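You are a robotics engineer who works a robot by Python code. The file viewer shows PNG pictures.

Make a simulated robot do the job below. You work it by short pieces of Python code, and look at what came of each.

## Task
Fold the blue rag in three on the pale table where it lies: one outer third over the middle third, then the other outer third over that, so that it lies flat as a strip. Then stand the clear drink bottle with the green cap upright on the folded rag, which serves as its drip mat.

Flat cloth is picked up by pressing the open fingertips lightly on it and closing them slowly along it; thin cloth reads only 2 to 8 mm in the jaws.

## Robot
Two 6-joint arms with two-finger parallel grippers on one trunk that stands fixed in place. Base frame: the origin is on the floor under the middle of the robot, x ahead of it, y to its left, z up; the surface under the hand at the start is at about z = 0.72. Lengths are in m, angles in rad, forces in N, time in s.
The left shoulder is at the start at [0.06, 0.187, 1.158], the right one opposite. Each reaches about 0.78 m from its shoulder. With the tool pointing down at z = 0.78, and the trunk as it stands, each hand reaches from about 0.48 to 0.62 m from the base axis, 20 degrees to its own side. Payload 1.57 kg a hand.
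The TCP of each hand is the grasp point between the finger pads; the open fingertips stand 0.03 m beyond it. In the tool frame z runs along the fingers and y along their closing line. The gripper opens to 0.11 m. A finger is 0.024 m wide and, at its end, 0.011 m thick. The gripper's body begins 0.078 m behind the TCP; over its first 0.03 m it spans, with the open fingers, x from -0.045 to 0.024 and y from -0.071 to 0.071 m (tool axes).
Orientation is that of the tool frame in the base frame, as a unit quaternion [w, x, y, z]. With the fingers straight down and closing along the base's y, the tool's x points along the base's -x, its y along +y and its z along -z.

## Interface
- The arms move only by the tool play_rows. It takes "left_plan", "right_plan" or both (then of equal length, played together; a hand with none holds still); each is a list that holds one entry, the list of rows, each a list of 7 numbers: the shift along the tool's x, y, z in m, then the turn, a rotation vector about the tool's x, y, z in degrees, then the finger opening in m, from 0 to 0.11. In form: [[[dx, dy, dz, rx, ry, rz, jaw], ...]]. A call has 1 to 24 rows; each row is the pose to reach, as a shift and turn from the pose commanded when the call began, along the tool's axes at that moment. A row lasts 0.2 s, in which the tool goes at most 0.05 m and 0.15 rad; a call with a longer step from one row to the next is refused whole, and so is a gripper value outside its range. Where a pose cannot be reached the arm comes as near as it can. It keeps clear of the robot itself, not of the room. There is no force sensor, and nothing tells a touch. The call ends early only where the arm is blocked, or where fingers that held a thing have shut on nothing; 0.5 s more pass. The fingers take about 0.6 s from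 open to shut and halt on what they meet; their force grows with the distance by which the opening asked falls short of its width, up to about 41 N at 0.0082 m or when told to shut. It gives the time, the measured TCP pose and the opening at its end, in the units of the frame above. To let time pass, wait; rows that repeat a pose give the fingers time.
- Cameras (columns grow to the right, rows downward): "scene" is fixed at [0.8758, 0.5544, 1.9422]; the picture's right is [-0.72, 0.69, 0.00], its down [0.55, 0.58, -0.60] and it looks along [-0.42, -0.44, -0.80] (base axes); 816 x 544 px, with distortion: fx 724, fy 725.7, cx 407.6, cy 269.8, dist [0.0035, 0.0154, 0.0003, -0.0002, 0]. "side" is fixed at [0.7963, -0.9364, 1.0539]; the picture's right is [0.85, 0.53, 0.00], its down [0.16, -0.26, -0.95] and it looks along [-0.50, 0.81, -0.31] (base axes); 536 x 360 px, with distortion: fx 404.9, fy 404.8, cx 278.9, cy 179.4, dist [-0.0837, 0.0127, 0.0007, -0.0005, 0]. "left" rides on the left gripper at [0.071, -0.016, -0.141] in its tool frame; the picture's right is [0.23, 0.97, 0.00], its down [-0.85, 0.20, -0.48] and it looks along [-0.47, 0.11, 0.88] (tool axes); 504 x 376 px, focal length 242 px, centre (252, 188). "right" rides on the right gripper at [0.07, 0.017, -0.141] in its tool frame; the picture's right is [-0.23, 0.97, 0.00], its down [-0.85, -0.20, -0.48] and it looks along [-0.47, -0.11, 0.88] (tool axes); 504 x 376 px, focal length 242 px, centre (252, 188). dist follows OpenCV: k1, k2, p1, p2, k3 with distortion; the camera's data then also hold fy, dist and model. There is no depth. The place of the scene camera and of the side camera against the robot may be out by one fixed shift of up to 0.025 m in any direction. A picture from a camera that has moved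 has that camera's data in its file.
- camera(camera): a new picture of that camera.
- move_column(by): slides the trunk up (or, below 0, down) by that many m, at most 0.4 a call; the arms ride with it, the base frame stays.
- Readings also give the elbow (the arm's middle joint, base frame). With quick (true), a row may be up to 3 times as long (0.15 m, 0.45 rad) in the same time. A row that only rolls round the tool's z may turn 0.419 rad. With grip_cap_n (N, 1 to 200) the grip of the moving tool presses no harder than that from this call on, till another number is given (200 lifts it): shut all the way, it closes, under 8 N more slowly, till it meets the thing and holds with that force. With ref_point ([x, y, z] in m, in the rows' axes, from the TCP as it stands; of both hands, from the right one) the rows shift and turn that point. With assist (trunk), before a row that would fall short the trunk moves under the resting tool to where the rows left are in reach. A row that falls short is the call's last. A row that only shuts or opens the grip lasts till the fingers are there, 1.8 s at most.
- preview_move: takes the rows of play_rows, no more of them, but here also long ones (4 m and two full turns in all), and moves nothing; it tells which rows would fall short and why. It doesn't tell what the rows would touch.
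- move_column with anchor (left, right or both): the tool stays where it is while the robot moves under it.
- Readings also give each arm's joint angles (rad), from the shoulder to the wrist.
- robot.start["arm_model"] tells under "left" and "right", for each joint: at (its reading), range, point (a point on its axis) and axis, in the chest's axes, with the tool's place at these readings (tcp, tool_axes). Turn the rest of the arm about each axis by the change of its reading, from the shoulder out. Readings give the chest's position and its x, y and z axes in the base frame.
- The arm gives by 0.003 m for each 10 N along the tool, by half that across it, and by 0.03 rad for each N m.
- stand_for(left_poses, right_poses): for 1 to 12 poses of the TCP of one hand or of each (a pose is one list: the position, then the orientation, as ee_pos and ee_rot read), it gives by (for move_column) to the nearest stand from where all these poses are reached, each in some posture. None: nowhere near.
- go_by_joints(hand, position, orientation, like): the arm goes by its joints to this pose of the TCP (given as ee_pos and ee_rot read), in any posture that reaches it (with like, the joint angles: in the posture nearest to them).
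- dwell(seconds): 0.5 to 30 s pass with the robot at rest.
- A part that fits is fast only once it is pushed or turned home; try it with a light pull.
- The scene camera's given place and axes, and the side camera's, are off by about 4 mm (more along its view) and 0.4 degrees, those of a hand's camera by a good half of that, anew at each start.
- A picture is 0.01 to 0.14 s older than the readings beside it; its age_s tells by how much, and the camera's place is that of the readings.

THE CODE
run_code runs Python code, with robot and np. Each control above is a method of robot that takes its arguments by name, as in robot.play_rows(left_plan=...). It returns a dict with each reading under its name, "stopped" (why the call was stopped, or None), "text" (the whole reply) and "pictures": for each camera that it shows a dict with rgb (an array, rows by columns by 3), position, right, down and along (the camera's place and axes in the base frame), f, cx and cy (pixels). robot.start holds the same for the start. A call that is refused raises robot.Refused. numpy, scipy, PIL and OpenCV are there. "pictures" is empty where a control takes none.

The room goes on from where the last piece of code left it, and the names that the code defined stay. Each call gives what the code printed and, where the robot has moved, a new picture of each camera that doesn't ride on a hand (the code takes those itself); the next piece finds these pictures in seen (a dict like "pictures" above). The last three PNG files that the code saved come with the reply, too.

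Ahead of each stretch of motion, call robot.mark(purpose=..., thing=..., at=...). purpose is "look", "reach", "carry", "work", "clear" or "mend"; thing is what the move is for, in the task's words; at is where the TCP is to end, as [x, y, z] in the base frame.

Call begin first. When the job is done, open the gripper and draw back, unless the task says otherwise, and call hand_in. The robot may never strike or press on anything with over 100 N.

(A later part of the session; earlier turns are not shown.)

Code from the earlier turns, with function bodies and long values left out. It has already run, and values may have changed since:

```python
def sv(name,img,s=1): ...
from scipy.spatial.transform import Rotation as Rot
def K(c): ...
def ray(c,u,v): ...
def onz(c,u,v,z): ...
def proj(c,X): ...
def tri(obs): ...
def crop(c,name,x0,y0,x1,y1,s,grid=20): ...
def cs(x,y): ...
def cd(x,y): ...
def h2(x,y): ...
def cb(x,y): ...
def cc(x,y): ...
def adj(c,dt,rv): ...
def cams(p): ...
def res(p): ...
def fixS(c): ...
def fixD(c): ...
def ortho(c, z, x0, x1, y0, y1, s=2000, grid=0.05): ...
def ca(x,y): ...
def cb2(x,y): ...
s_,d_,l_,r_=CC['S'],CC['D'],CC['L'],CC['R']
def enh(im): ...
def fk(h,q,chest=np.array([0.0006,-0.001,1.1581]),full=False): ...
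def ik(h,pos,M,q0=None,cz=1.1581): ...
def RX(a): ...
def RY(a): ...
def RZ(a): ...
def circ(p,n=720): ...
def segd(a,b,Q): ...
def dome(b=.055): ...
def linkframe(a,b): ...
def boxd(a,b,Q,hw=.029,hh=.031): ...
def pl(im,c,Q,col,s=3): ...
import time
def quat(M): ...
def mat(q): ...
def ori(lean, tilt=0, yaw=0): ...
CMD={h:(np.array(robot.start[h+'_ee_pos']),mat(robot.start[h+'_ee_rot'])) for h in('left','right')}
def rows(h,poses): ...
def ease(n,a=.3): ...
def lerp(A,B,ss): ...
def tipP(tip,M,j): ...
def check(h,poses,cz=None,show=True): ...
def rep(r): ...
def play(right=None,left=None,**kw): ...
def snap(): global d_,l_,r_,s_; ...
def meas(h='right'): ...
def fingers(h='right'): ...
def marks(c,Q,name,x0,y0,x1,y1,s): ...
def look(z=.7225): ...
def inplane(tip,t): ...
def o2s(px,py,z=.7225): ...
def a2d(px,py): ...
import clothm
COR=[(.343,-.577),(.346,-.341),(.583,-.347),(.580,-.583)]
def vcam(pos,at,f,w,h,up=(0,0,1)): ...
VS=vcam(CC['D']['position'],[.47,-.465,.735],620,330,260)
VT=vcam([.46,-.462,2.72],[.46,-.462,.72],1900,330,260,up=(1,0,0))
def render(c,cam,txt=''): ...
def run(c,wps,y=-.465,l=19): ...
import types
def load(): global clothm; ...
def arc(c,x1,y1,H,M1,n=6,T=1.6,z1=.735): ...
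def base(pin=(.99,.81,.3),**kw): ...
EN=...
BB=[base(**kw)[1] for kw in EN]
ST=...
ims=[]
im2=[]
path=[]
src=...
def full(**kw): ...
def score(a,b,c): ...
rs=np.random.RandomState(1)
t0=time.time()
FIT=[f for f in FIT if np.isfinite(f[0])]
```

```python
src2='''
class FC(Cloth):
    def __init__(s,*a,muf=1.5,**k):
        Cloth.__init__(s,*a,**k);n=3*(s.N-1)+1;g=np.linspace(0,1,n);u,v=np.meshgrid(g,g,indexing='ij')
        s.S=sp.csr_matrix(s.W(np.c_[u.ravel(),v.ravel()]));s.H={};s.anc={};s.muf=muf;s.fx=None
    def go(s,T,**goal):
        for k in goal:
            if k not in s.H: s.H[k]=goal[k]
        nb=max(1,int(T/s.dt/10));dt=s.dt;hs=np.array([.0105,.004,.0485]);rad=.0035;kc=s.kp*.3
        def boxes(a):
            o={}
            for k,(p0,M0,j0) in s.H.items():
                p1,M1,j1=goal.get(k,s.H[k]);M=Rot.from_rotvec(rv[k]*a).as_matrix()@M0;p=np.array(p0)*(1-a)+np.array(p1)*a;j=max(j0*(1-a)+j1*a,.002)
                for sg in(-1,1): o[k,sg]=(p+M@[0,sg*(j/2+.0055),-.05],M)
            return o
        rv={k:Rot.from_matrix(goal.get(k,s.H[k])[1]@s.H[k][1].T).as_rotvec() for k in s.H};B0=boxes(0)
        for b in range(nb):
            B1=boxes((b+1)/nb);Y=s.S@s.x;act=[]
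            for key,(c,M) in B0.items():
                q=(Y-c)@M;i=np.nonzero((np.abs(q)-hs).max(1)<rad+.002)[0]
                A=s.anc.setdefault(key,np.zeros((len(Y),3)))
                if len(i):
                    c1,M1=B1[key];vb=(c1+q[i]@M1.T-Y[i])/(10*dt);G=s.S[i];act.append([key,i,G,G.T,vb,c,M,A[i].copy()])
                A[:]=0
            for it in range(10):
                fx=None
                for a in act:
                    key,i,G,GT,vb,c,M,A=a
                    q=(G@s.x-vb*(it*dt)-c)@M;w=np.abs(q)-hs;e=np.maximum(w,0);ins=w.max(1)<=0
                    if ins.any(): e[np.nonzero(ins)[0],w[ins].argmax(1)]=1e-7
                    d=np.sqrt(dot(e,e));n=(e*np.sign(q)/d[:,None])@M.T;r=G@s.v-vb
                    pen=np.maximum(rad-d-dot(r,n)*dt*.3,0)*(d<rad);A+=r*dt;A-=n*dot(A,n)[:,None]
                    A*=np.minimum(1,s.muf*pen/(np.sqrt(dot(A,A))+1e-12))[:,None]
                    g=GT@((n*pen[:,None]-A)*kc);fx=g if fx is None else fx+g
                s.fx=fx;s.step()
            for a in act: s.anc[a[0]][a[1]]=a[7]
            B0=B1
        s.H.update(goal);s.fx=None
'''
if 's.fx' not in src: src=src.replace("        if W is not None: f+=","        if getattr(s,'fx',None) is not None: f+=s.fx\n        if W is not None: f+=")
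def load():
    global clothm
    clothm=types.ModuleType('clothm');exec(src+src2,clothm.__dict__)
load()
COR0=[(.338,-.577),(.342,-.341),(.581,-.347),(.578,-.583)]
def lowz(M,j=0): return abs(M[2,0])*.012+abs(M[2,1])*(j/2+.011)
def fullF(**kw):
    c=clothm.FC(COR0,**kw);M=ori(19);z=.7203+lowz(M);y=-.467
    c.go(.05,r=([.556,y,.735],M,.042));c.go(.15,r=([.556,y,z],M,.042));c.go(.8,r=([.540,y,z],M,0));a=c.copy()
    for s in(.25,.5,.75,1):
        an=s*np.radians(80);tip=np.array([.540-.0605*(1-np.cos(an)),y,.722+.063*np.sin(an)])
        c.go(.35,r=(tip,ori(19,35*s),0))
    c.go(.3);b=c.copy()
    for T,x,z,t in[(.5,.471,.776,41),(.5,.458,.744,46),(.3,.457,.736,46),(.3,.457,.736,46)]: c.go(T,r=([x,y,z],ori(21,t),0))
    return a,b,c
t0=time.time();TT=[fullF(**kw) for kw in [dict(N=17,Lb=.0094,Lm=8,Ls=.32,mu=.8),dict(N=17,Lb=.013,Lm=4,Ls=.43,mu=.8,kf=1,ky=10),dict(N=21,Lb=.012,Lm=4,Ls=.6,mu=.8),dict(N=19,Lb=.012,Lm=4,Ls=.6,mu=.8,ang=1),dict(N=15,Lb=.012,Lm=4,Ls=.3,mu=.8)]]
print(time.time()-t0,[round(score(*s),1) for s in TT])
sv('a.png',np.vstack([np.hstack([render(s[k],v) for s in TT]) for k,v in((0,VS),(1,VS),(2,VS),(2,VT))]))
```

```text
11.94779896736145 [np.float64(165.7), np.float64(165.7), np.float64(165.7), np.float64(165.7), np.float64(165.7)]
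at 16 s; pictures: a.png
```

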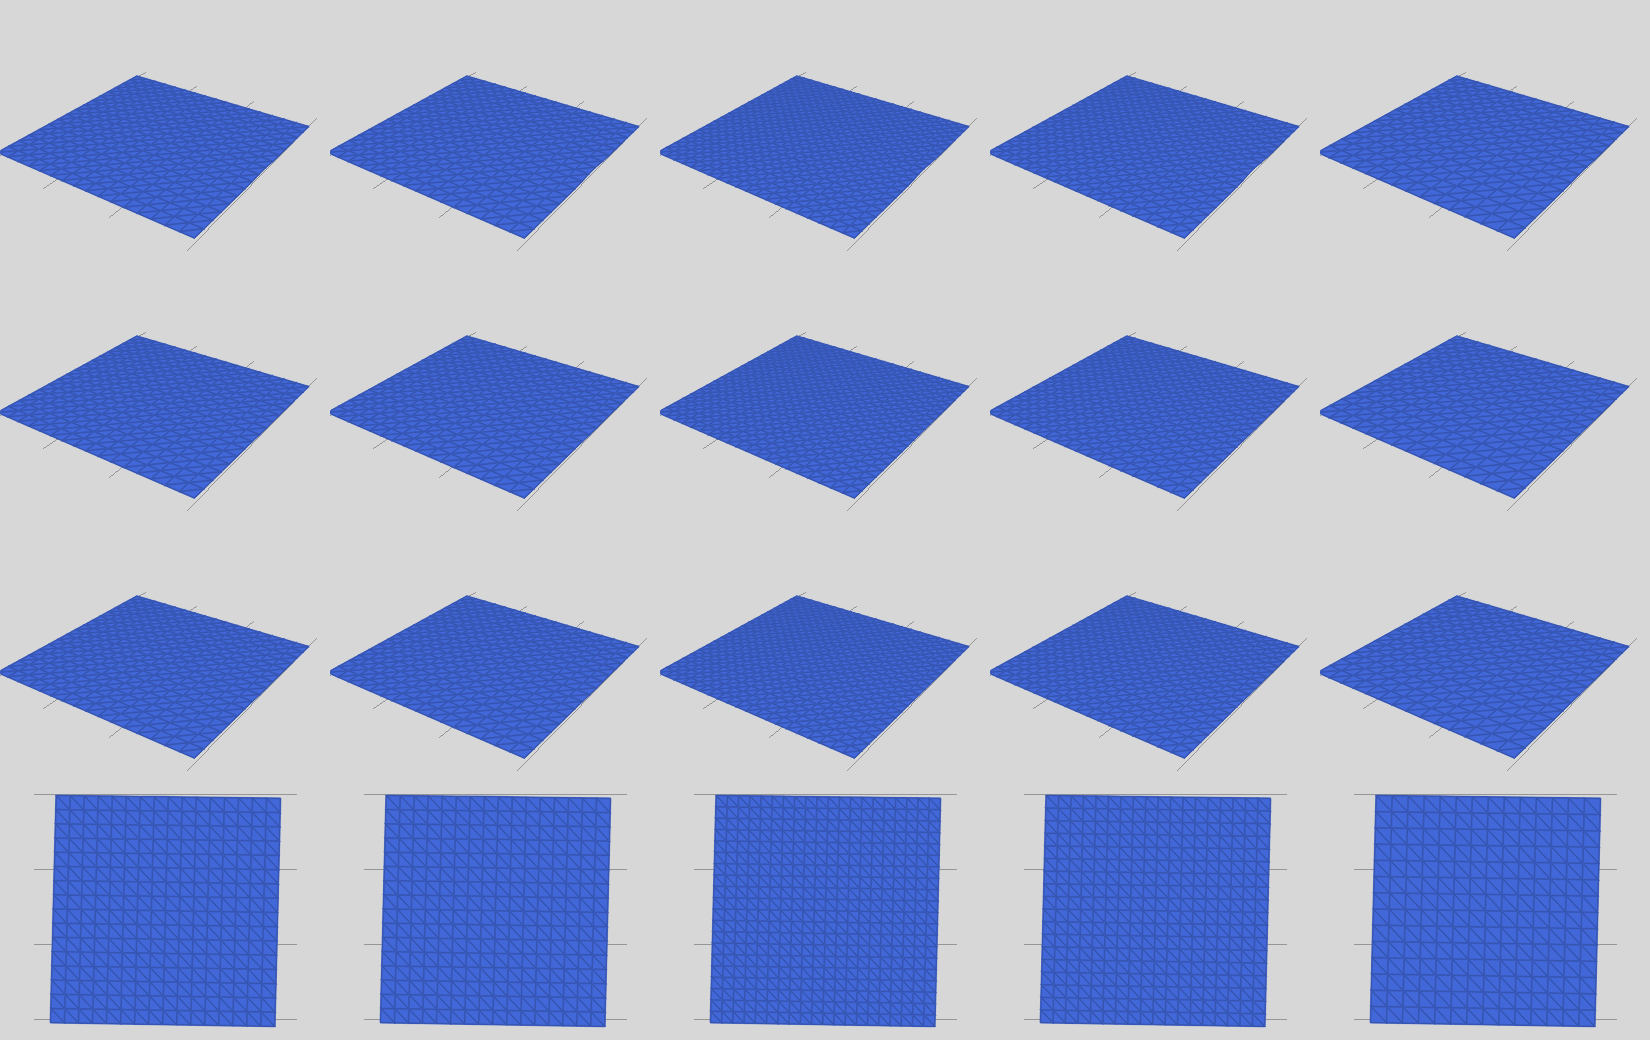

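```python
src=src.replace("J=np.maximum((Z0-x[:,2])/dt","J=np.maximum((s.z0-x[:,2])/dt").replace("        s.x[:,2]+=np.random.RandomState(0).rand(N*N)*3e-4","        s.z0=Z0+np.random.RandomState(0).rand(N*N)*5e-4;s.x[:,2]=s.z0")
src2=src2.replace("def go(s,T,**goal):","def go(s,T,puff=False,**goal):").replace("                s.fx=fx;s.step()","                if puff and fx is not None and b<nb*.6: fx[:,2]+=up\n                s.fx=fx;s.step()")
src2=src2.replace("            for it in range(10):","            if puff: up=sum(np.exp(-((s.x-(B0[k,1][0]+B0[k,-1][0])/2-.05*B0[k,1][1][:,2])[:,:2]**2).sum(1)/.015**2) for k in goal)*s.m[:,0]*40\n            for it in range(10):")
load()
def fullF(**kw):
    c=clothm.FC(COR0,**kw);M=ori(19);z=.7185+lowz(M);y=-.469
    c.go(.05,r=([.553,y,.735],M,.040));c.go(.15,r=([.553,y,z],M,.040));c.go(.8,puff=True,r=([.540,y,z],M,0));a=c.copy()
    for s in(.25,.5,.75,1):
        an=s*np.radians(80);tip=np.array([.540-.0605*(1-np.cos(an)),y,.721+.063*np.sin(an)])
        c.go(.35,r=(tip,ori(19,35*s),0))
    c.go(.3);b=c.copy()
    for T,x,z,t in[(.5,.471,.775,41),(.5,.458,.743,46),(.3,.457,.735,46),(.3,.457,.735,46)]: c.go(T,r=([x,y,z],ori(21,t),0))
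    return a,b,c
t0=time.time();TT=[fullF(muf=2.5,**kw) for kw in [dict(N=17,Lb=.0094,Lm=8,Ls=.32,mu=.8),dict(N=17,Lb=.013,Lm=4,Ls=.43,mu=.8,kf=1,ky=10),dict(N=21,Lb=.012,Lm=4,Ls=.6,mu=.8),dict(N=19,Lb=.012,Lm=4,Ls=.6,mu=.8,ang=1),dict(N=15,Lb=.012,Lm=4,Ls=.3,mu=.8)]]
print(time.time()-t0,[round(score(*s),1) for s in TT])
sv('a.png',np.vstack([np.hstack([render(s[k],v) for s in TT]) for k,v in((0,VS),(1,VS),(2,VS),(2,VT))]))
```

```text
17.086549043655396 [np.float64(33.3), np.float64(22.8), np.float64(25.8), np.float64(23.7), np.float64(120.1)]
at 16 s; pictures: a.png
```

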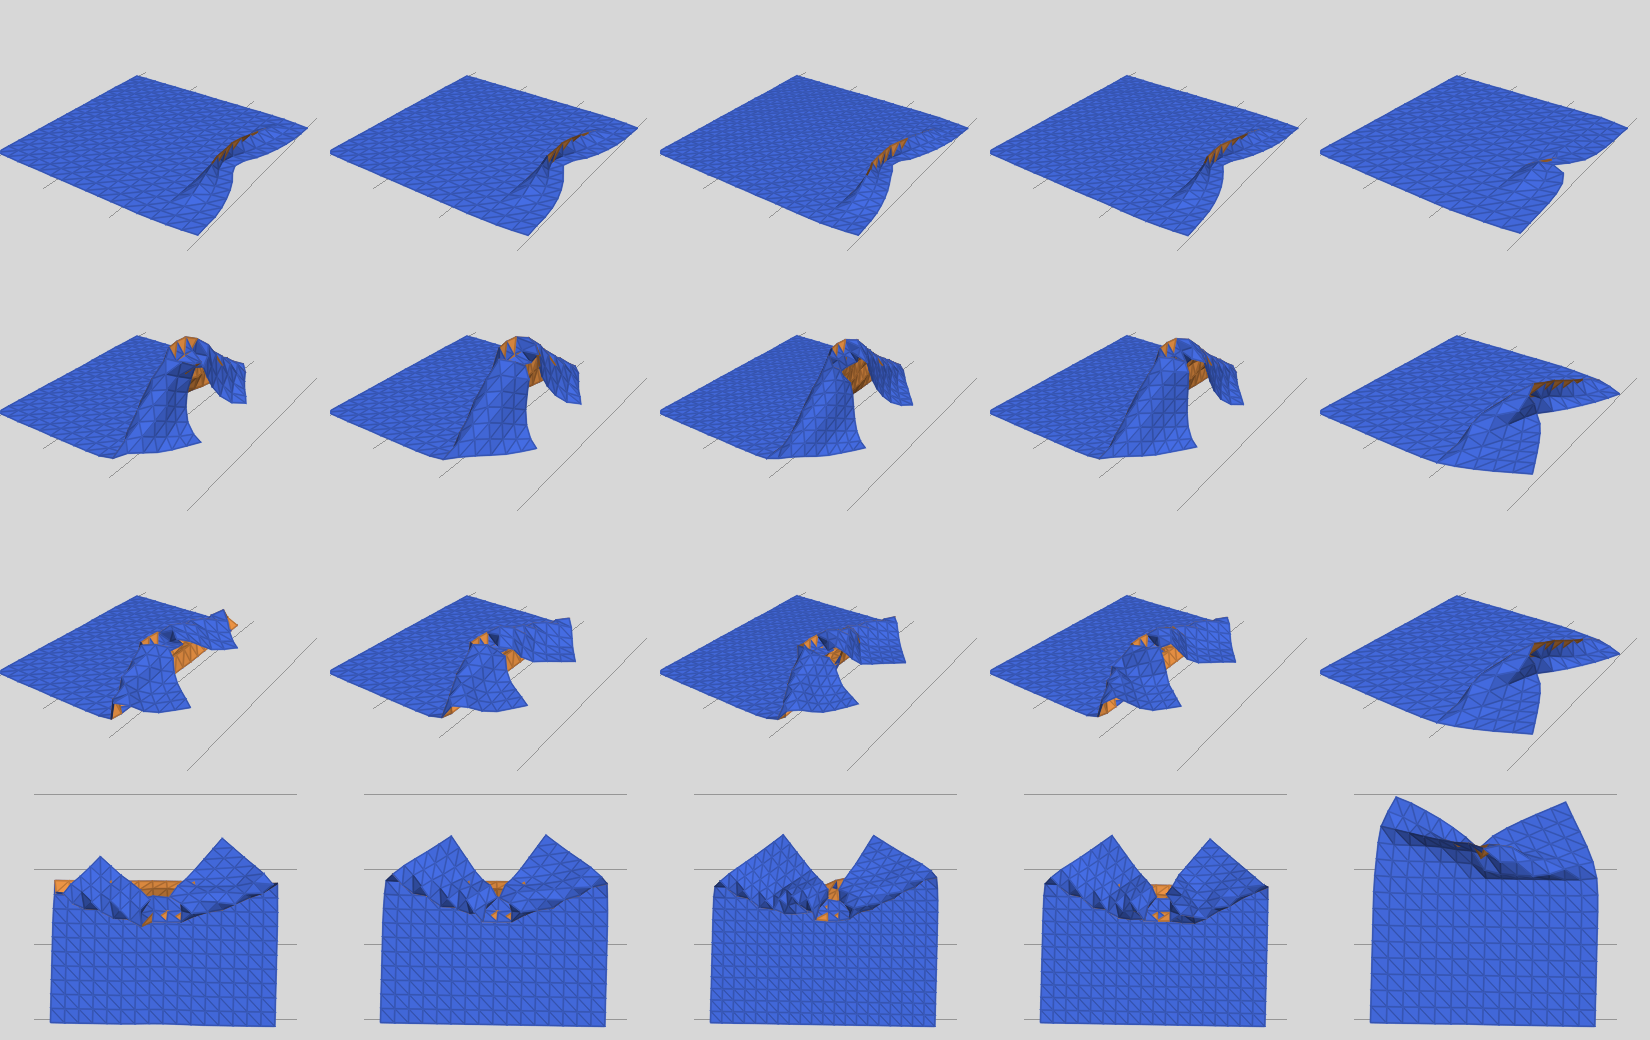

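```python
def untangle(c,uv,r=.16):
    c.ex=np.linalg.norm(c.uv-uv,axis=1)<r;c.side={}
def letgo(c,uv,jaw=.03,out=None,h='r'):
    untangle(c,uv);p,M,j=c.H[h];p=np.array(p);p1=p+M[:,1]*np.sign(M[2,1])*jaw/2*min(1,abs(M[2,1])*3)
    c.go(.25,**{h:(p1,M,jaw)});c.go(.5,**{h:(p1+(-.05*M[:,2] if out is None else np.array(out)),M,jaw)});del c.H[h];c.settle(.5)
R0=[]
for s in TT[1:4]:
    c=s[2].copy();c.go(.4,r=([.468,-.469,.752],ori(21,46),0));c.go(.4,r=([.476,-.469,.738],ori(21,46),0));letgo(c,(.92,.5));R0.append(c)
def Rax(a,deg): return Rot.from_rotvec(np.array(a,float)/np.linalg.norm(a)*np.radians(deg)).as_matrix()
def down_y(e):
    y=np.array([e[0],e[1],0.]);y/=np.linalg.norm(y);z=np.array([0,0,-1.]);return np.stack([np.cross(y,z),y,z],1)
def flip(c,v,mode,tgt,tilt=45,g=.017,H=.05,short=.01,u=1,z1=.730,yaw=0,lean=0,roll=0):
    c=c.copy();P=c.at(u,v);d=P-c.at(abs(u-.1),abs(v-.1));d[2]=0;d/=np.linalg.norm(d);e=np.array([-d[1],d[0],0])
    m=np.array([*tgt,0])-[P[0],P[1],0];m/=np.linalg.norm(m);a=np.cross([0,0,1],m)
    if mode=='straddle': M=down_y(e);j=2*g+.012;p0=P-d*(g-.012);p1=p0.copy()
    else:
        M=down_y(d);M=Rax(d,-lean)@M;j=g+.003;p0=P-d*(g-j/2);p1=P-d*(g-.002)
    zb=P[2]-.002+lowz(M);p0[2]=p1[2]=zb
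    c.go(.02,r=(p0+[0,0,.025],M,j));c.go(.2,r=(p0,M,j));c.go(.6,puff=True,r=(p1,M,0));st=[c.copy()]
    for i in range(1,7):
        an=np.pi*i/6;w=(1-np.cos(an))/2;Mi=Rax(a,tilt*i/6)@RZ(yaw*i/6)@M@Rax([0,0,1],roll*i/6)
        p=p1*(1-w)+(np.array([*tgt,z1-.004+lowz(Mi)])-m*short)*w+[0,0,H*np.sin(an)];c.go(.22,r=(p,Mi,0))
        if i in(3,6): st.append(c.copy())
    letgo(c,(u,v),out=m*.04+[0,0,.02]);st.append(c);return st
ims=[np.hstack([render(c,VT) for c in R0]+[render(c,VS) for c in R0[:2]])];t0=time.time();RES={}
for n,kw in [('straddle17',dict(mode='straddle',g=.017)),('pleat30',dict(mode='pleat',g=.03,short=.018)),('pleat30 t20',dict(mode='pleat',g=.03,short=.018,tilt=20)),('pleat roll',dict(mode='pleat',g=.035,short=.018,tilt=0,lean=50,roll=170))]:
    sts=[flip(c,1,tgt=(.425,-.345),**kw) for c in R0];RES[n]=sts
    ims.append(np.hstack([render(s[-1],VT,n) for s in sts]+[render(sts[1][1],VS,'mid'),render(sts[1][2],VT,'held')]))
print(time.time()-t0);sv('a.png',np.vstack(ims))
```

```text
34.86494827270508
at 16 s; pictures: a.png
```

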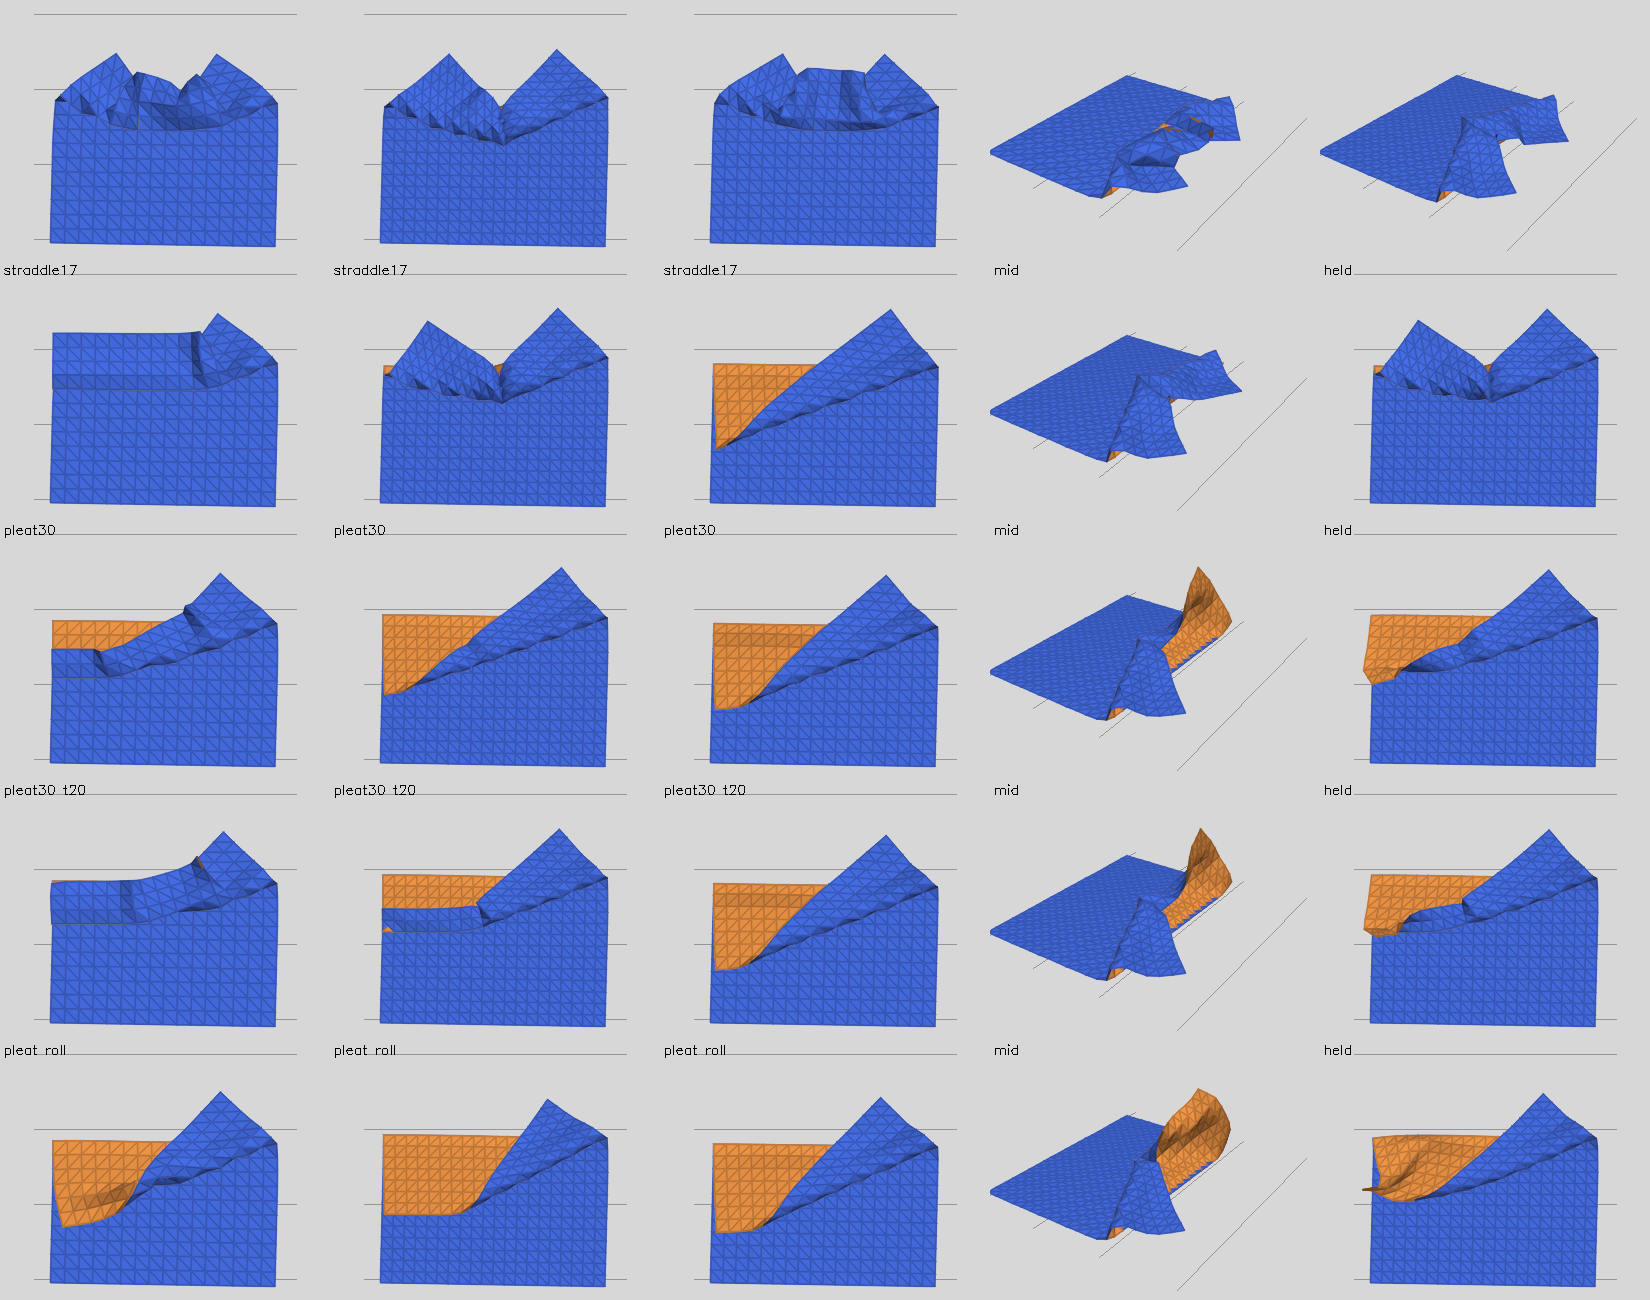

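```python
def O(psi,lean,roll): return RZ(psi+90)@ori(lean)@RZ(roll)
def flip2(c,u,v,tgt,o0,o1,g=.035,H=.05,short=.018,z1=.726,back=0):
    c=c.copy();P=c.at(u,v);M=O(*o0);dd=P-c.at(abs(u-.1),abs(v-.1));d=M[:,1]*np.sign(M[:,1]@dd);dd[2]=0;dd/=np.linalg.norm(dd)
    m=np.array([-1 if u else 1,1 if v else -1,0])*.7071
    j=g+.003;p1=P-dd*(g-.002)*.5-d*(g-.002)*.5;p0=p1+d*(j/2-.002);hz=M[:,2]*[1,1,0];hz=hz/np.linalg.norm(hz)*.012*np.cos(np.radians(o0[1]))*.5;p0+=hz;p1+=hz
    p0[2]=p1[2]=P[2]-.002+lowz(M)
    c.go(.02,r=(p0+[0,0,.025],M,j));c.go(.2,r=(p0,M,j));c.go(.6,puff=True,r=(p1,M,0));st=[c.copy()]
    for i in range(1,9):
        an=np.pi*i/8;w=(1-np.cos(an))/2;Mi=O(*(np.array(o0)+(np.array(o1)-o0)*i/8))
        p=p1*(1-w)+(np.array([*tgt,z1+lowz(Mi)])-m*short)*w+[0,0,H*np.sin(an)];c.go(.18,r=(p,Mi,0))
        if i in(4,8): st.append(c.copy())
    letgo(c,(u,v),out=-Mi[:,2]*.04);st.append(c);return st
t0=time.time();R1=[]
for s in TT[1:4]:
    c=s[2].copy()
    for T,x,z,t in[(.4,.48,.77,35),(.4,.515,.77,20),(.4,.51,.735,20)]: c.go(T,r=([x,-.469,z],ori(21,t),0))
    letgo(c,(.92,.5));R1.append(c)
MOD=[dict(N=17,Lb=.013,Lm=4,Ls=.43,mu=.8,kf=1,ky=10,muf=2.5),dict(N=21,Lb=.012,Lm=4,Ls=.6,mu=.8,muf=2.5),dict(N=19,Lb=.012,Lm=4,Ls=.6,mu=.8,ang=1,muf=2.5)]
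FL=[clothm.FC(COR,**kw) for kw in MOD]
def row(a,b,n): return np.hstack([render(c,VT,n)[:,30:300] for c in a+b])
ims=[row(R1,R0,'start')]
for n,S0,l0,l1 in[('backed',R1,45,38),('flat',FL,45,38),('backed l25',R1,25,25)]:
    a=[flip2(c,1,1,(.43,-.345),(-80,l0,-180),(-120,l1,0))[-1] for c in S0]
    b=[flip2(c,1,0,(.427,-.579),(-75,l0,-180),(-75,l1+10,0))[-1] for c in a];RES[n]=(a,b);ims.append(row(a,b,n))
print(time.time()-t0);sv('a.png',np.vstack(ims))
```

```text
71.39876389503479
at 16 s; pictures: a.png
```

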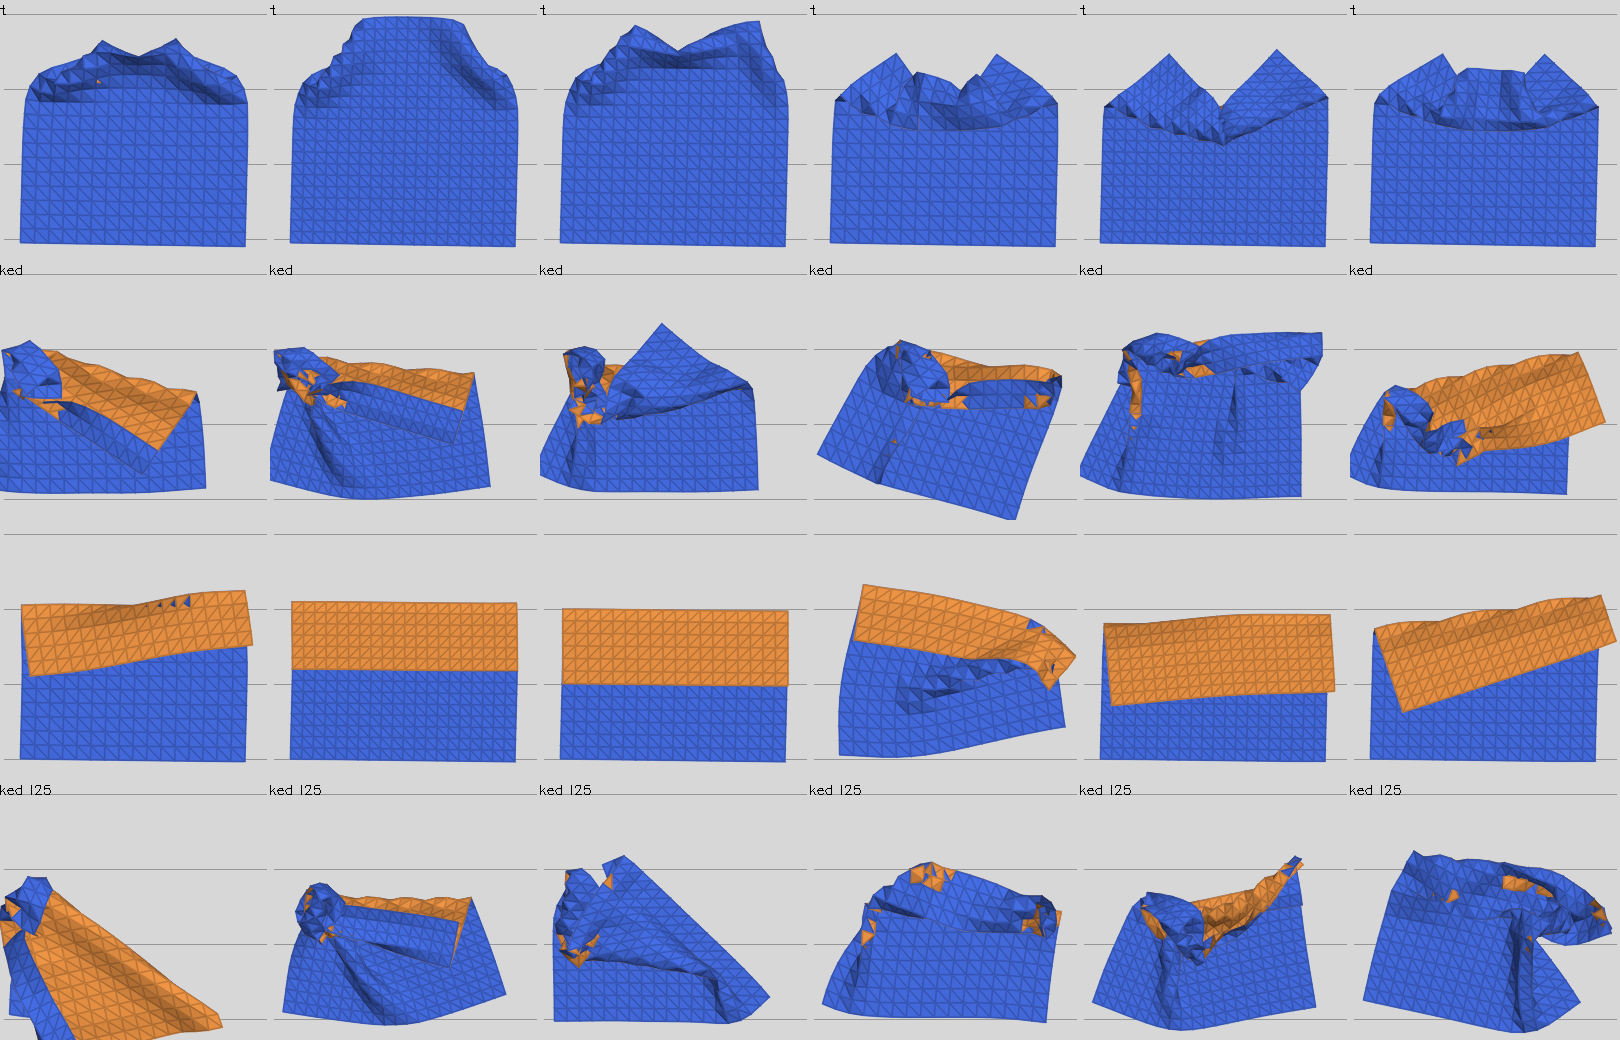

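```python
R2=[]
for s in TT[1:4]:
    c=s[2].copy();letgo(c,(.92,.5),jaw=.024);R2.append(c)
def flip3(c,u,v,wps,o0,g=.035):
    c=c.copy();P=c.at(u,v);M=O(*o0);dd=P-c.at(abs(u-.1),abs(v-.1));d=M[:,1]*np.sign(M[:,1]@dd);dd[2]=0;dd/=np.linalg.norm(dd)
    j=g+.003;p1=P-dd*(g-.002)*.5-d*(g-.002)*.5;p0=p1+d*(j/2-.002);hz=M[:,2]*[1,1,0];hz=hz/np.linalg.norm(hz)*.012*np.cos(np.radians(o0[1]))*.5;p0+=hz;p1+=hz
    p0[2]=p1[2]=P[2]-.002+lowz(M)
    c.go(.02,r=(p0+[0,0,.025],M,j));c.go(.2,r=(p0,M,j));c.go(.6,puff=True,r=(p1,M,0));st=[c.copy()]
    for T,p,o in wps: Mi=O(*o);c.go(T,r=(p,Mi,0));st.append(c.copy())
    letgo(c,(u,v),out=-Mi[:,2]*.04);st.append(c);return st
ims=[np.hstack([render(c,v)[:,30:300] for v in(VT,VS) for c in R2])];t0=time.time()
W={'low':[(.4,(.50,-.54,.765),(-75,45,-135)),(.4,(.475,-.562,.775),(-75,45,-75)),(.4,(.45,-.568,.758),(-70,48,-25)),(.3,(.44,-.568,.735),(-70,48,0))],
'high':[(.4,(.515,-.545,.765),(-75,45,-150)),(.4,(.525,-.568,.785),(-75,45,-110)),(.4,(.48,-.568,.785),(-75,45,-65)),(.3,(.45,-.568,.762),(-70,48,-25)),(.3,(.44,-.568,.735),(-70,48,0))],
'out':[(.4,(.525,-.545,.755),(-75,45,-170)),(.4,(.555,-.572,.76),(-75,45,-150)),(.4,(.51,-.57,.787),(-75,45,-100)),(.4,(.46,-.568,.772),(-70,48,-40)),(.3,(.44,-.568,.735),(-70,48,0))]}
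for n,w in W.items():
    sts=[flip3(c,1,0,w,(-75,45,-180),g=.03) for c in R2];RES[n]=sts
    ims.append(row([s[-2] for s in sts],[s[-1] for s in sts],'      '+n))
print(time.time()-t0);sv('a.png',np.vstack(ims))
```

```text
30.50875687599182
at 16 s; pictures: a.png
```

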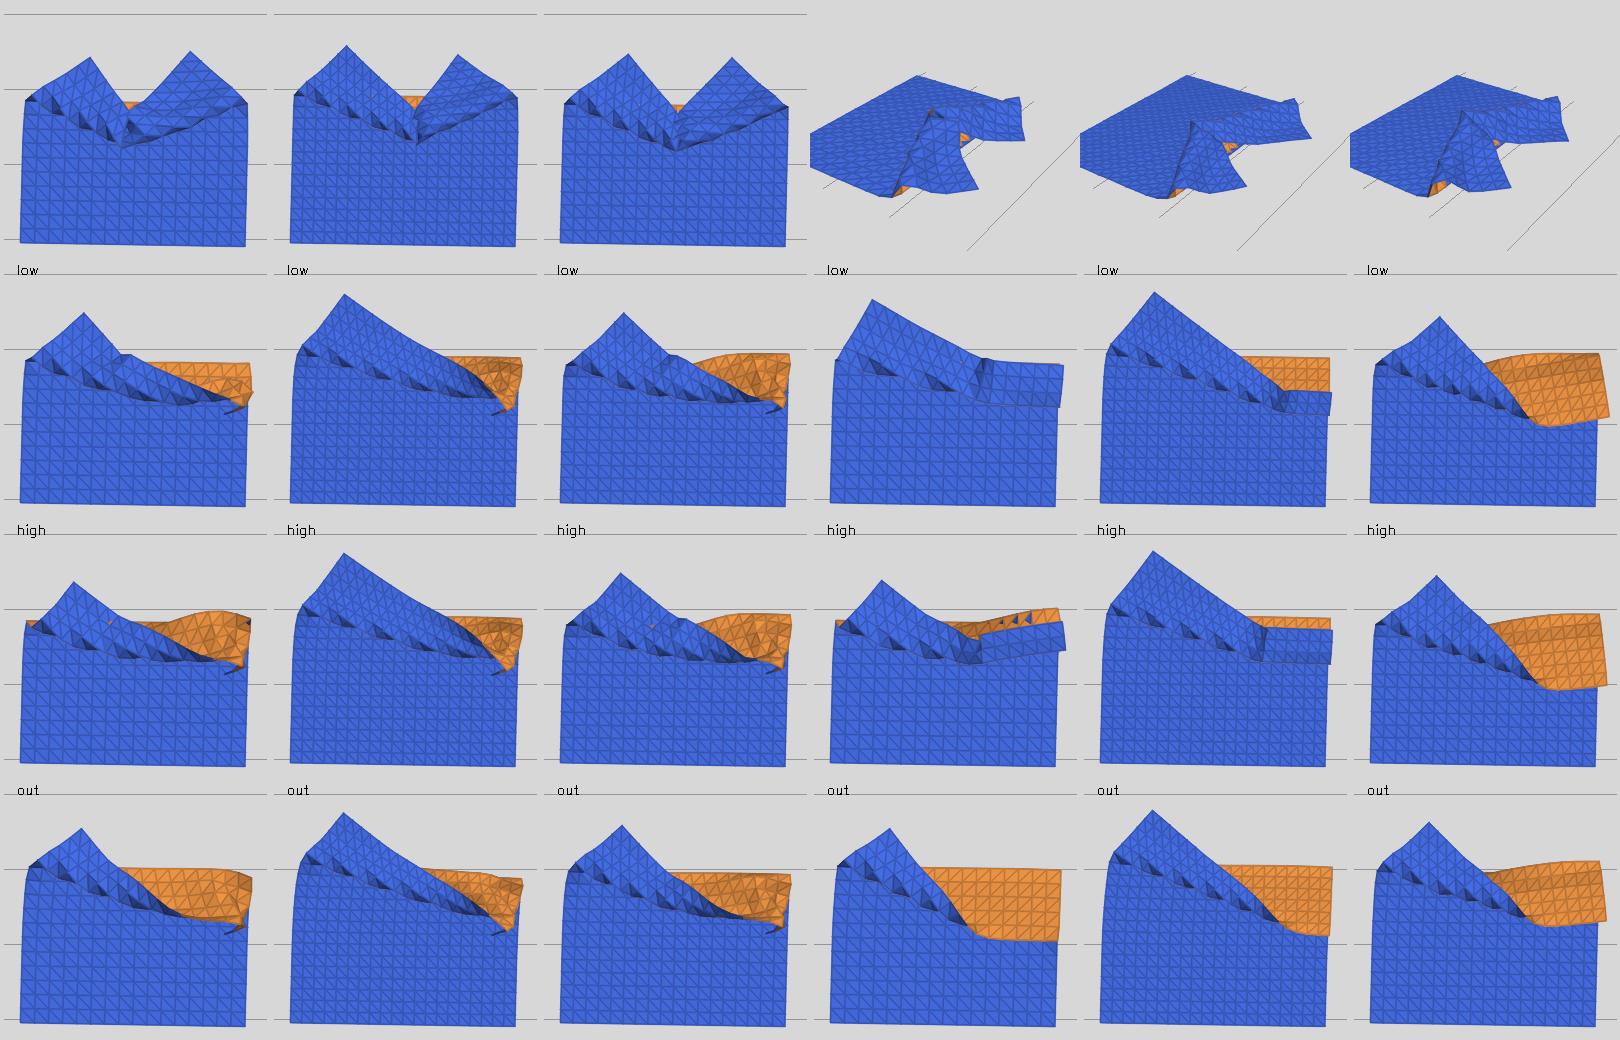

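```python
from scipy.interpolate import PchipInterpolator
from scipy.spatial.transform import RotationSpline
def curtip(h='right'): return CMD[h][0]+.03*CMD[h][1][:,2]
def spline(wps,h='right',j0=None):
    # wps: (rows, tip, M, jaw); smooth path from the commanded pose
    t=np.r_[0,np.cumsum([w[0] for w in wps])];j0=JAW[h] if j0 is None else j0
    Pp=np.array([curtip(h)]+[w[1] for w in wps]);Jw=np.array([j0]+[w[3] for w in wps]);Ms=[CMD[h][1]]+[w[2] for w in wps]
    Q=Rot.from_matrix(Ms).as_quat()
    for i in range(1,len(Q)):
        if Q[i]@Q[i-1]<0: Q[i]*=-1
    tt=np.r_[-1,t,t[-1]+1];pad=lambda A:np.concatenate([A[:1],A,A[-1:]])
    k=np.arange(1,t[-1]+1);p=PchipInterpolator(tt,pad(Pp))(k);j=np.interp(k,t,Jw)
    q=.5*PchipInterpolator(tt,pad(Q))(k)+.5*PchipInterpolator(t,Q)(k)
    return [tipP(a,Rot.from_quat(b).as_matrix(),c) for a,b,c in zip(p,q,j)]
JAW=dict(right=0.,left=.11)
def go(path,h='right',**kw):
    for i in range(0,len(path),24):
        r=play(**{h:path[i:i+24]},**kw);JAW[h]=path[i:i+24][-1][2]
        if r['stopped']: break
    return r
M=CMD['right'][1];t0_=curtip();up=M[:,1]*np.sign(M[2,1])
MD=O(-76,45,0)
path=spline([(2,t0_+up*.009,M,.024),(3,t0_+up*.016-M[:,2]*.032,M,.028),(7,np.array([.505,-.510,.775]),MD,.034)])
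check('right',path);pv=robot.preview_move(right_plan=[rows('right',path)])['text'];print(pv)
if 'every row' in pv:
    robot.mark(purpose='reach',thing='far right corner of the blue rag',at=[.51,-.50,.75])
    go(path);look()
```

```text
[ 0.46  -0.467  0.739] 0.012 [ 0.66  0.96  2.21 -0.12 -0.9   1.2 ] err 0.0000 fan 0.020 step 0.004 0.000
[ 0.463 -0.467  0.743] 0.024 [ 0.66  0.94  2.21 -0.11 -0.89  1.2 ] err 0.0000 fan 0.021 step 0.005 0.000
[ 0.459 -0.464  0.752] 0.025 [ 0.65  0.91  2.24 -0.11 -0.89  1.2 ] err 0.0000 fan 0.022 step 0.010 0.000
[ 0.451 -0.458  0.763] 0.027 [ 0.65  0.86  2.3  -0.11 -0.9   1.2 ] err 0.0000 fan 0.023 step 0.015 0.000
[ 0.447 -0.455  0.769] 0.028 [ 0.65  0.83  2.33 -0.11 -0.9   1.2 ] err 0.0000 fan 0.024 step 0.008 0.000
[ 0.45  -0.458  0.771] 0.029 [ 0.64  0.82  2.31 -0.07 -0.85  1.17] err 0.0000 fan 0.026 step 0.005 0.034
[ 0.458 -0.466  0.772] 0.03 [ 0.59  0.8   2.24  0.04 -0.72  1.05] err 0.0000 fan 0.032 step 0.012 0.093
[ 0.47  -0.476  0.773] 0.031 [ 0.54  0.79  2.14  0.27 -0.57  0.79] err 0.0000 fan 0.038 step 0.017 0.136
[ 0.482 -0.488  0.774] 0.031 [ 0.47  0.81  2.    0.68 -0.46  0.34] err 0.0000 fan 0.043 step 0.018 0.162
[ 0.494 -0.499  0.775] 0.032 [ 0.41  0.86  1.84  1.18 -0.45 -0.23] err 0.0000 fan 0.048 step 0.017 0.168
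[ 0.502 -0.507  0.775] 0.033 [ 0.37  0.92  1.69  1.53 -0.54 -0.66] err 0.0000 fan 0.052 step 0.013 0.155
[ 0.505 -0.51   0.775] 0.034 [ 0.33  0.98  1.58  1.69 -0.64 -0.88] err 0.0000 fan 0.054 step 0.006 0.124
every row is in reach
Traceback (most recent call last):
  File "code33", line 28, in <module>
    go(path);look()
    ~~^^^^^^
  File "code33", line 19, in go
    r=play(**{h:path[i:i+24]},**kw);JAW[h]=path[i:i+24][-1][2]
  File "code13", line 25, in play
    r=robot.play_rows(**kw)
Refused: row 9 steps farther than a row can; nothing moved
at 16 s; pictures: scene, side
```

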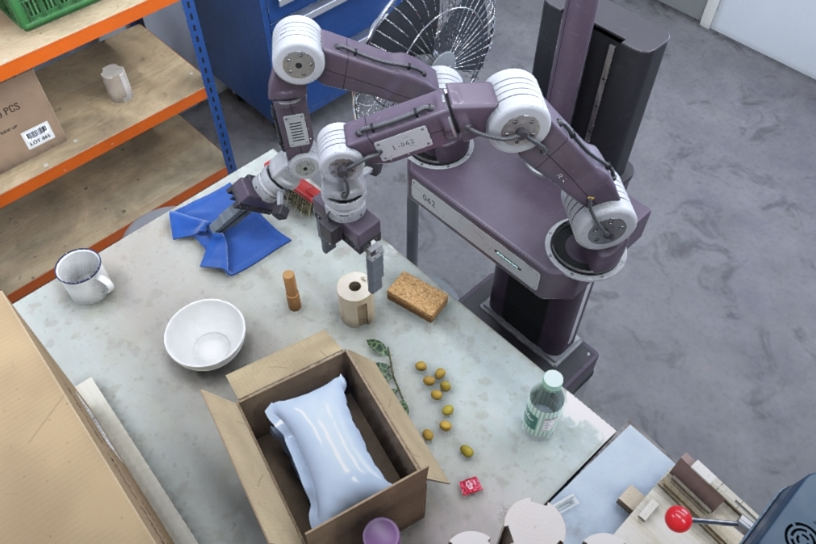

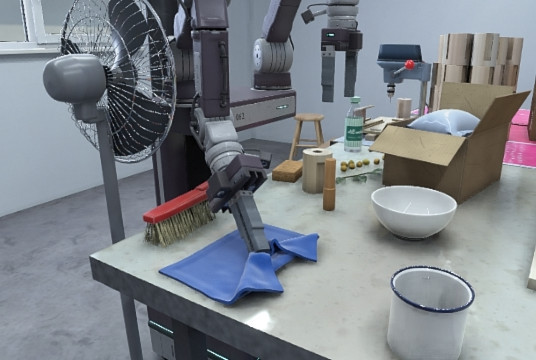

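```python
path=spline([(2,t0_+up*.009,M,.024),(3,t0_+up*.016-M[:,2]*.032,M,.028),(9,np.array([.505,-.510,.775]),MD,.034)])
robot.mark(purpose='reach',thing='far right corner of the blue rag',at=[.51,-.50,.75])
go(path);look()
```

```text
t 19.3 stopped None chest [0.0015, -0.0017, 1.0269]
left [0.4035, -0.0615, 0.9635] err [ 0.7  0.2 -1.4] rot [0. 0. 0.] jaw 0.1101 [-0.628, 0.529, 0.0, 1.368, 0.0, 1.246, 0.628]
right [0.5004, -0.4893, 0.796] err [ 0.5  0.1 -0.2] rot [ 0.11 -0.15  0.05] jaw 0.0344 [0.326, 0.967, 0.0, 1.6, 1.674, -0.639, -0.866]
at 19 s; pictures: scene, side, r.png, a.png, b.png
```

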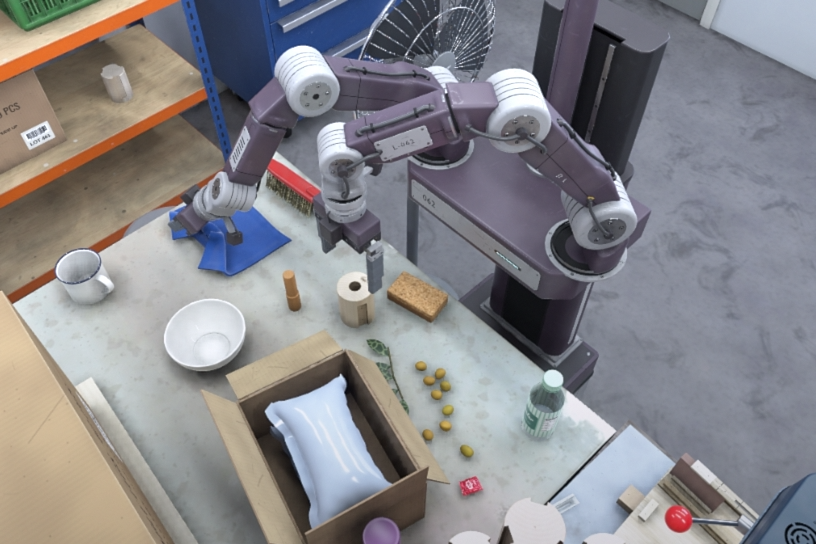

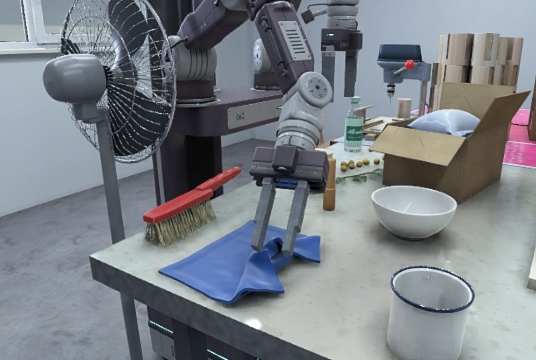

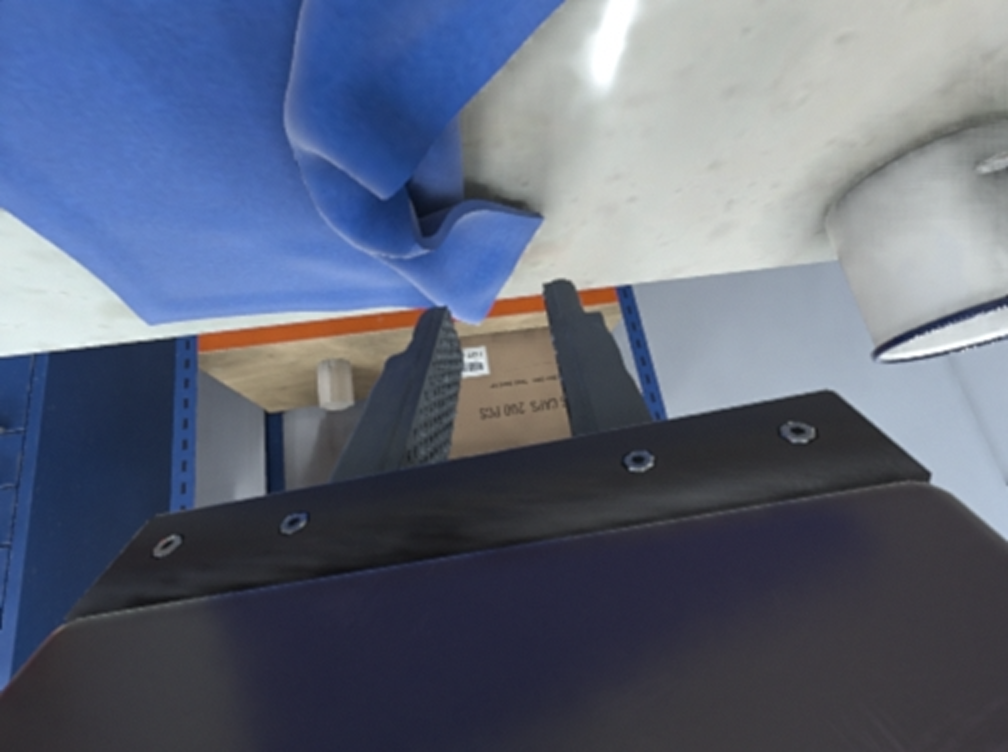

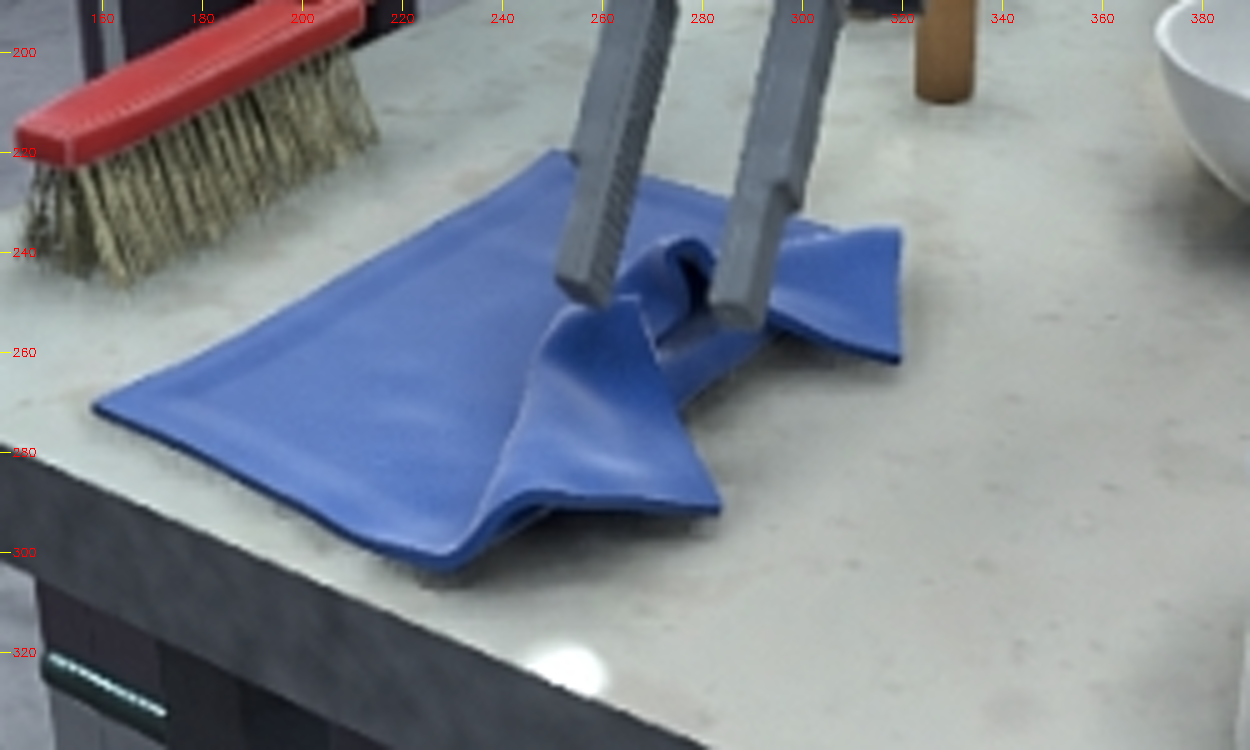

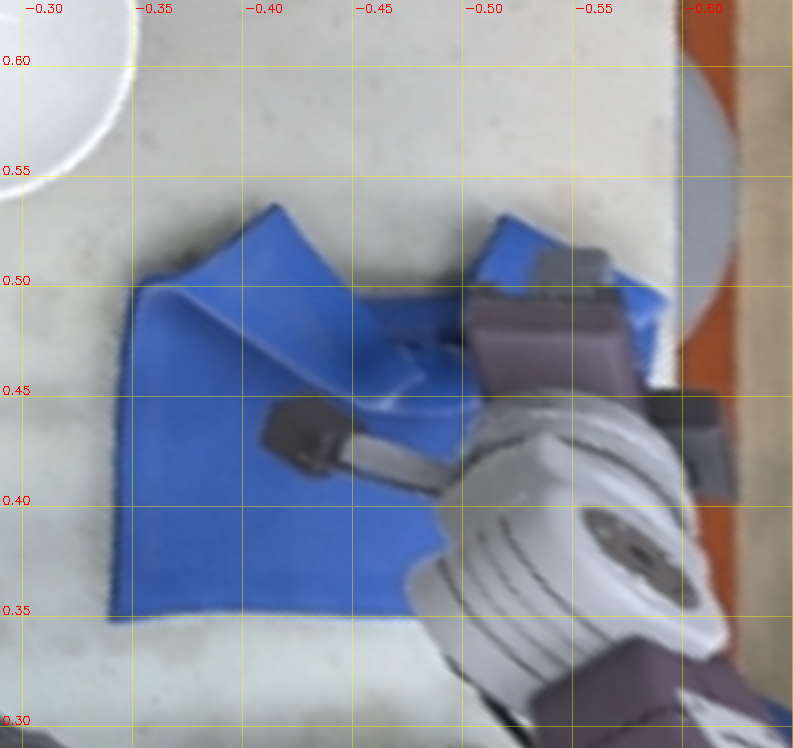

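```python
Dc,e=tri([(s_,*o2s(504,214)),(d_,*a2d(720,510)),(r_,*h2(542,217))]);print(Dc,e)
def cP(pt,M): return np.array(pt)-.012*M[:,0]*(-np.sign(M[2,0]))   # tip centre for a given lowest-corner point
MD=O(-50,45,0);u=np.array([.766,.643,0]);w=np.array([-.643,.766,0])
pt=Dc+.004*w-.0178*u;pt[2]=.7195;tp=cP(pt,MD);print(pt,tp)
path=spline([(5,tp+[.003,0,.024],MD,.030),(4,tp,MD,.030)])
check('right',path);pv=robot.preview_move(right_plan=[rows('right',path)])['text'];print(pv)
if 'every row' in pv and max(e)<.003:
    robot.mark(purpose='reach',thing='far right corner of the blue rag',at=path[-1][0].round(3).tolist())
    go(path);look();crop(d_,'a.png',200,225,335,325,9)
```

```text
[ 0.5316258  -0.51988417  0.72066942] [0.0009, 0.0005, 0.001]
[ 0.515419   -0.52826557  0.7195    ] [ 0.52087323 -0.53476567  0.72798528]
[ 0.507 -0.513  0.773] 0.033 [ 0.36  0.96  1.65  1.52 -0.57 -0.81] err 0.0000 fan 0.052 step 0.004 0.092
[ 0.512 -0.519  0.769] 0.032 [ 0.41  0.95  1.7   1.28 -0.5  -0.7 ] err 0.0000 fan 0.048 step 0.009 0.118
[ 0.517 -0.526  0.764] 0.032 [ 0.46  0.95  1.72  1.01 -0.44 -0.57] err 0.0000 fan 0.043 step 0.011 0.118
[ 0.522 -0.532  0.758] 0.031 [ 0.51  0.97  1.72  0.78 -0.4  -0.45] err 0.0000 fan 0.037 step 0.010 0.090
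[ 0.524 -0.535  0.752] 0.03 [ 0.53  0.99  1.71  0.67 -0.39 -0.39] err 0.0000 fan 0.035 step 0.007 0.036
[ 0.523 -0.535  0.745] 0.03 [ 0.53  1.01  1.71  0.65 -0.4  -0.37] err 0.0000 fan 0.035 step 0.007 0.000
[ 0.522 -0.535  0.737] 0.03 [ 0.53  1.03  1.7   0.63 -0.41 -0.34] err 0.0000 fan 0.034 step 0.008 0.000
[ 0.521 -0.535  0.731] 0.03 [ 0.53  1.05  1.7   0.61 -0.42 -0.32] err 0.0000 fan 0.034 step 0.007 0.000
[ 0.521 -0.535  0.728] 0.03 [ 0.53  1.05  1.69  0.6  -0.43 -0.31] err 0.0000 fan 0.034 step 0.003 0.000
every row is in reach
t 22.5 stopped None chest [0.0004, -0.001, 1.0278]
left [0.4035, -0.0611, 0.9634] err [ 0.7  0.6 -1.5] rot [0. 0. 0.] jaw 0.1101 [-0.628, 0.532, 0.0, 1.365, 0.0, 1.246, 0.628]
right [0.5091, -0.5186, 0.7524] err [ 1.9 -0.1  3.2] rot [-0.51 -0.03  0.13] jaw 0.0309 [0.531, 1.042, 0.0, 1.709, 0.593, -0.442, -0.309]
at 22 s; pictures: scene, side, r.png, b.png, a.png
```

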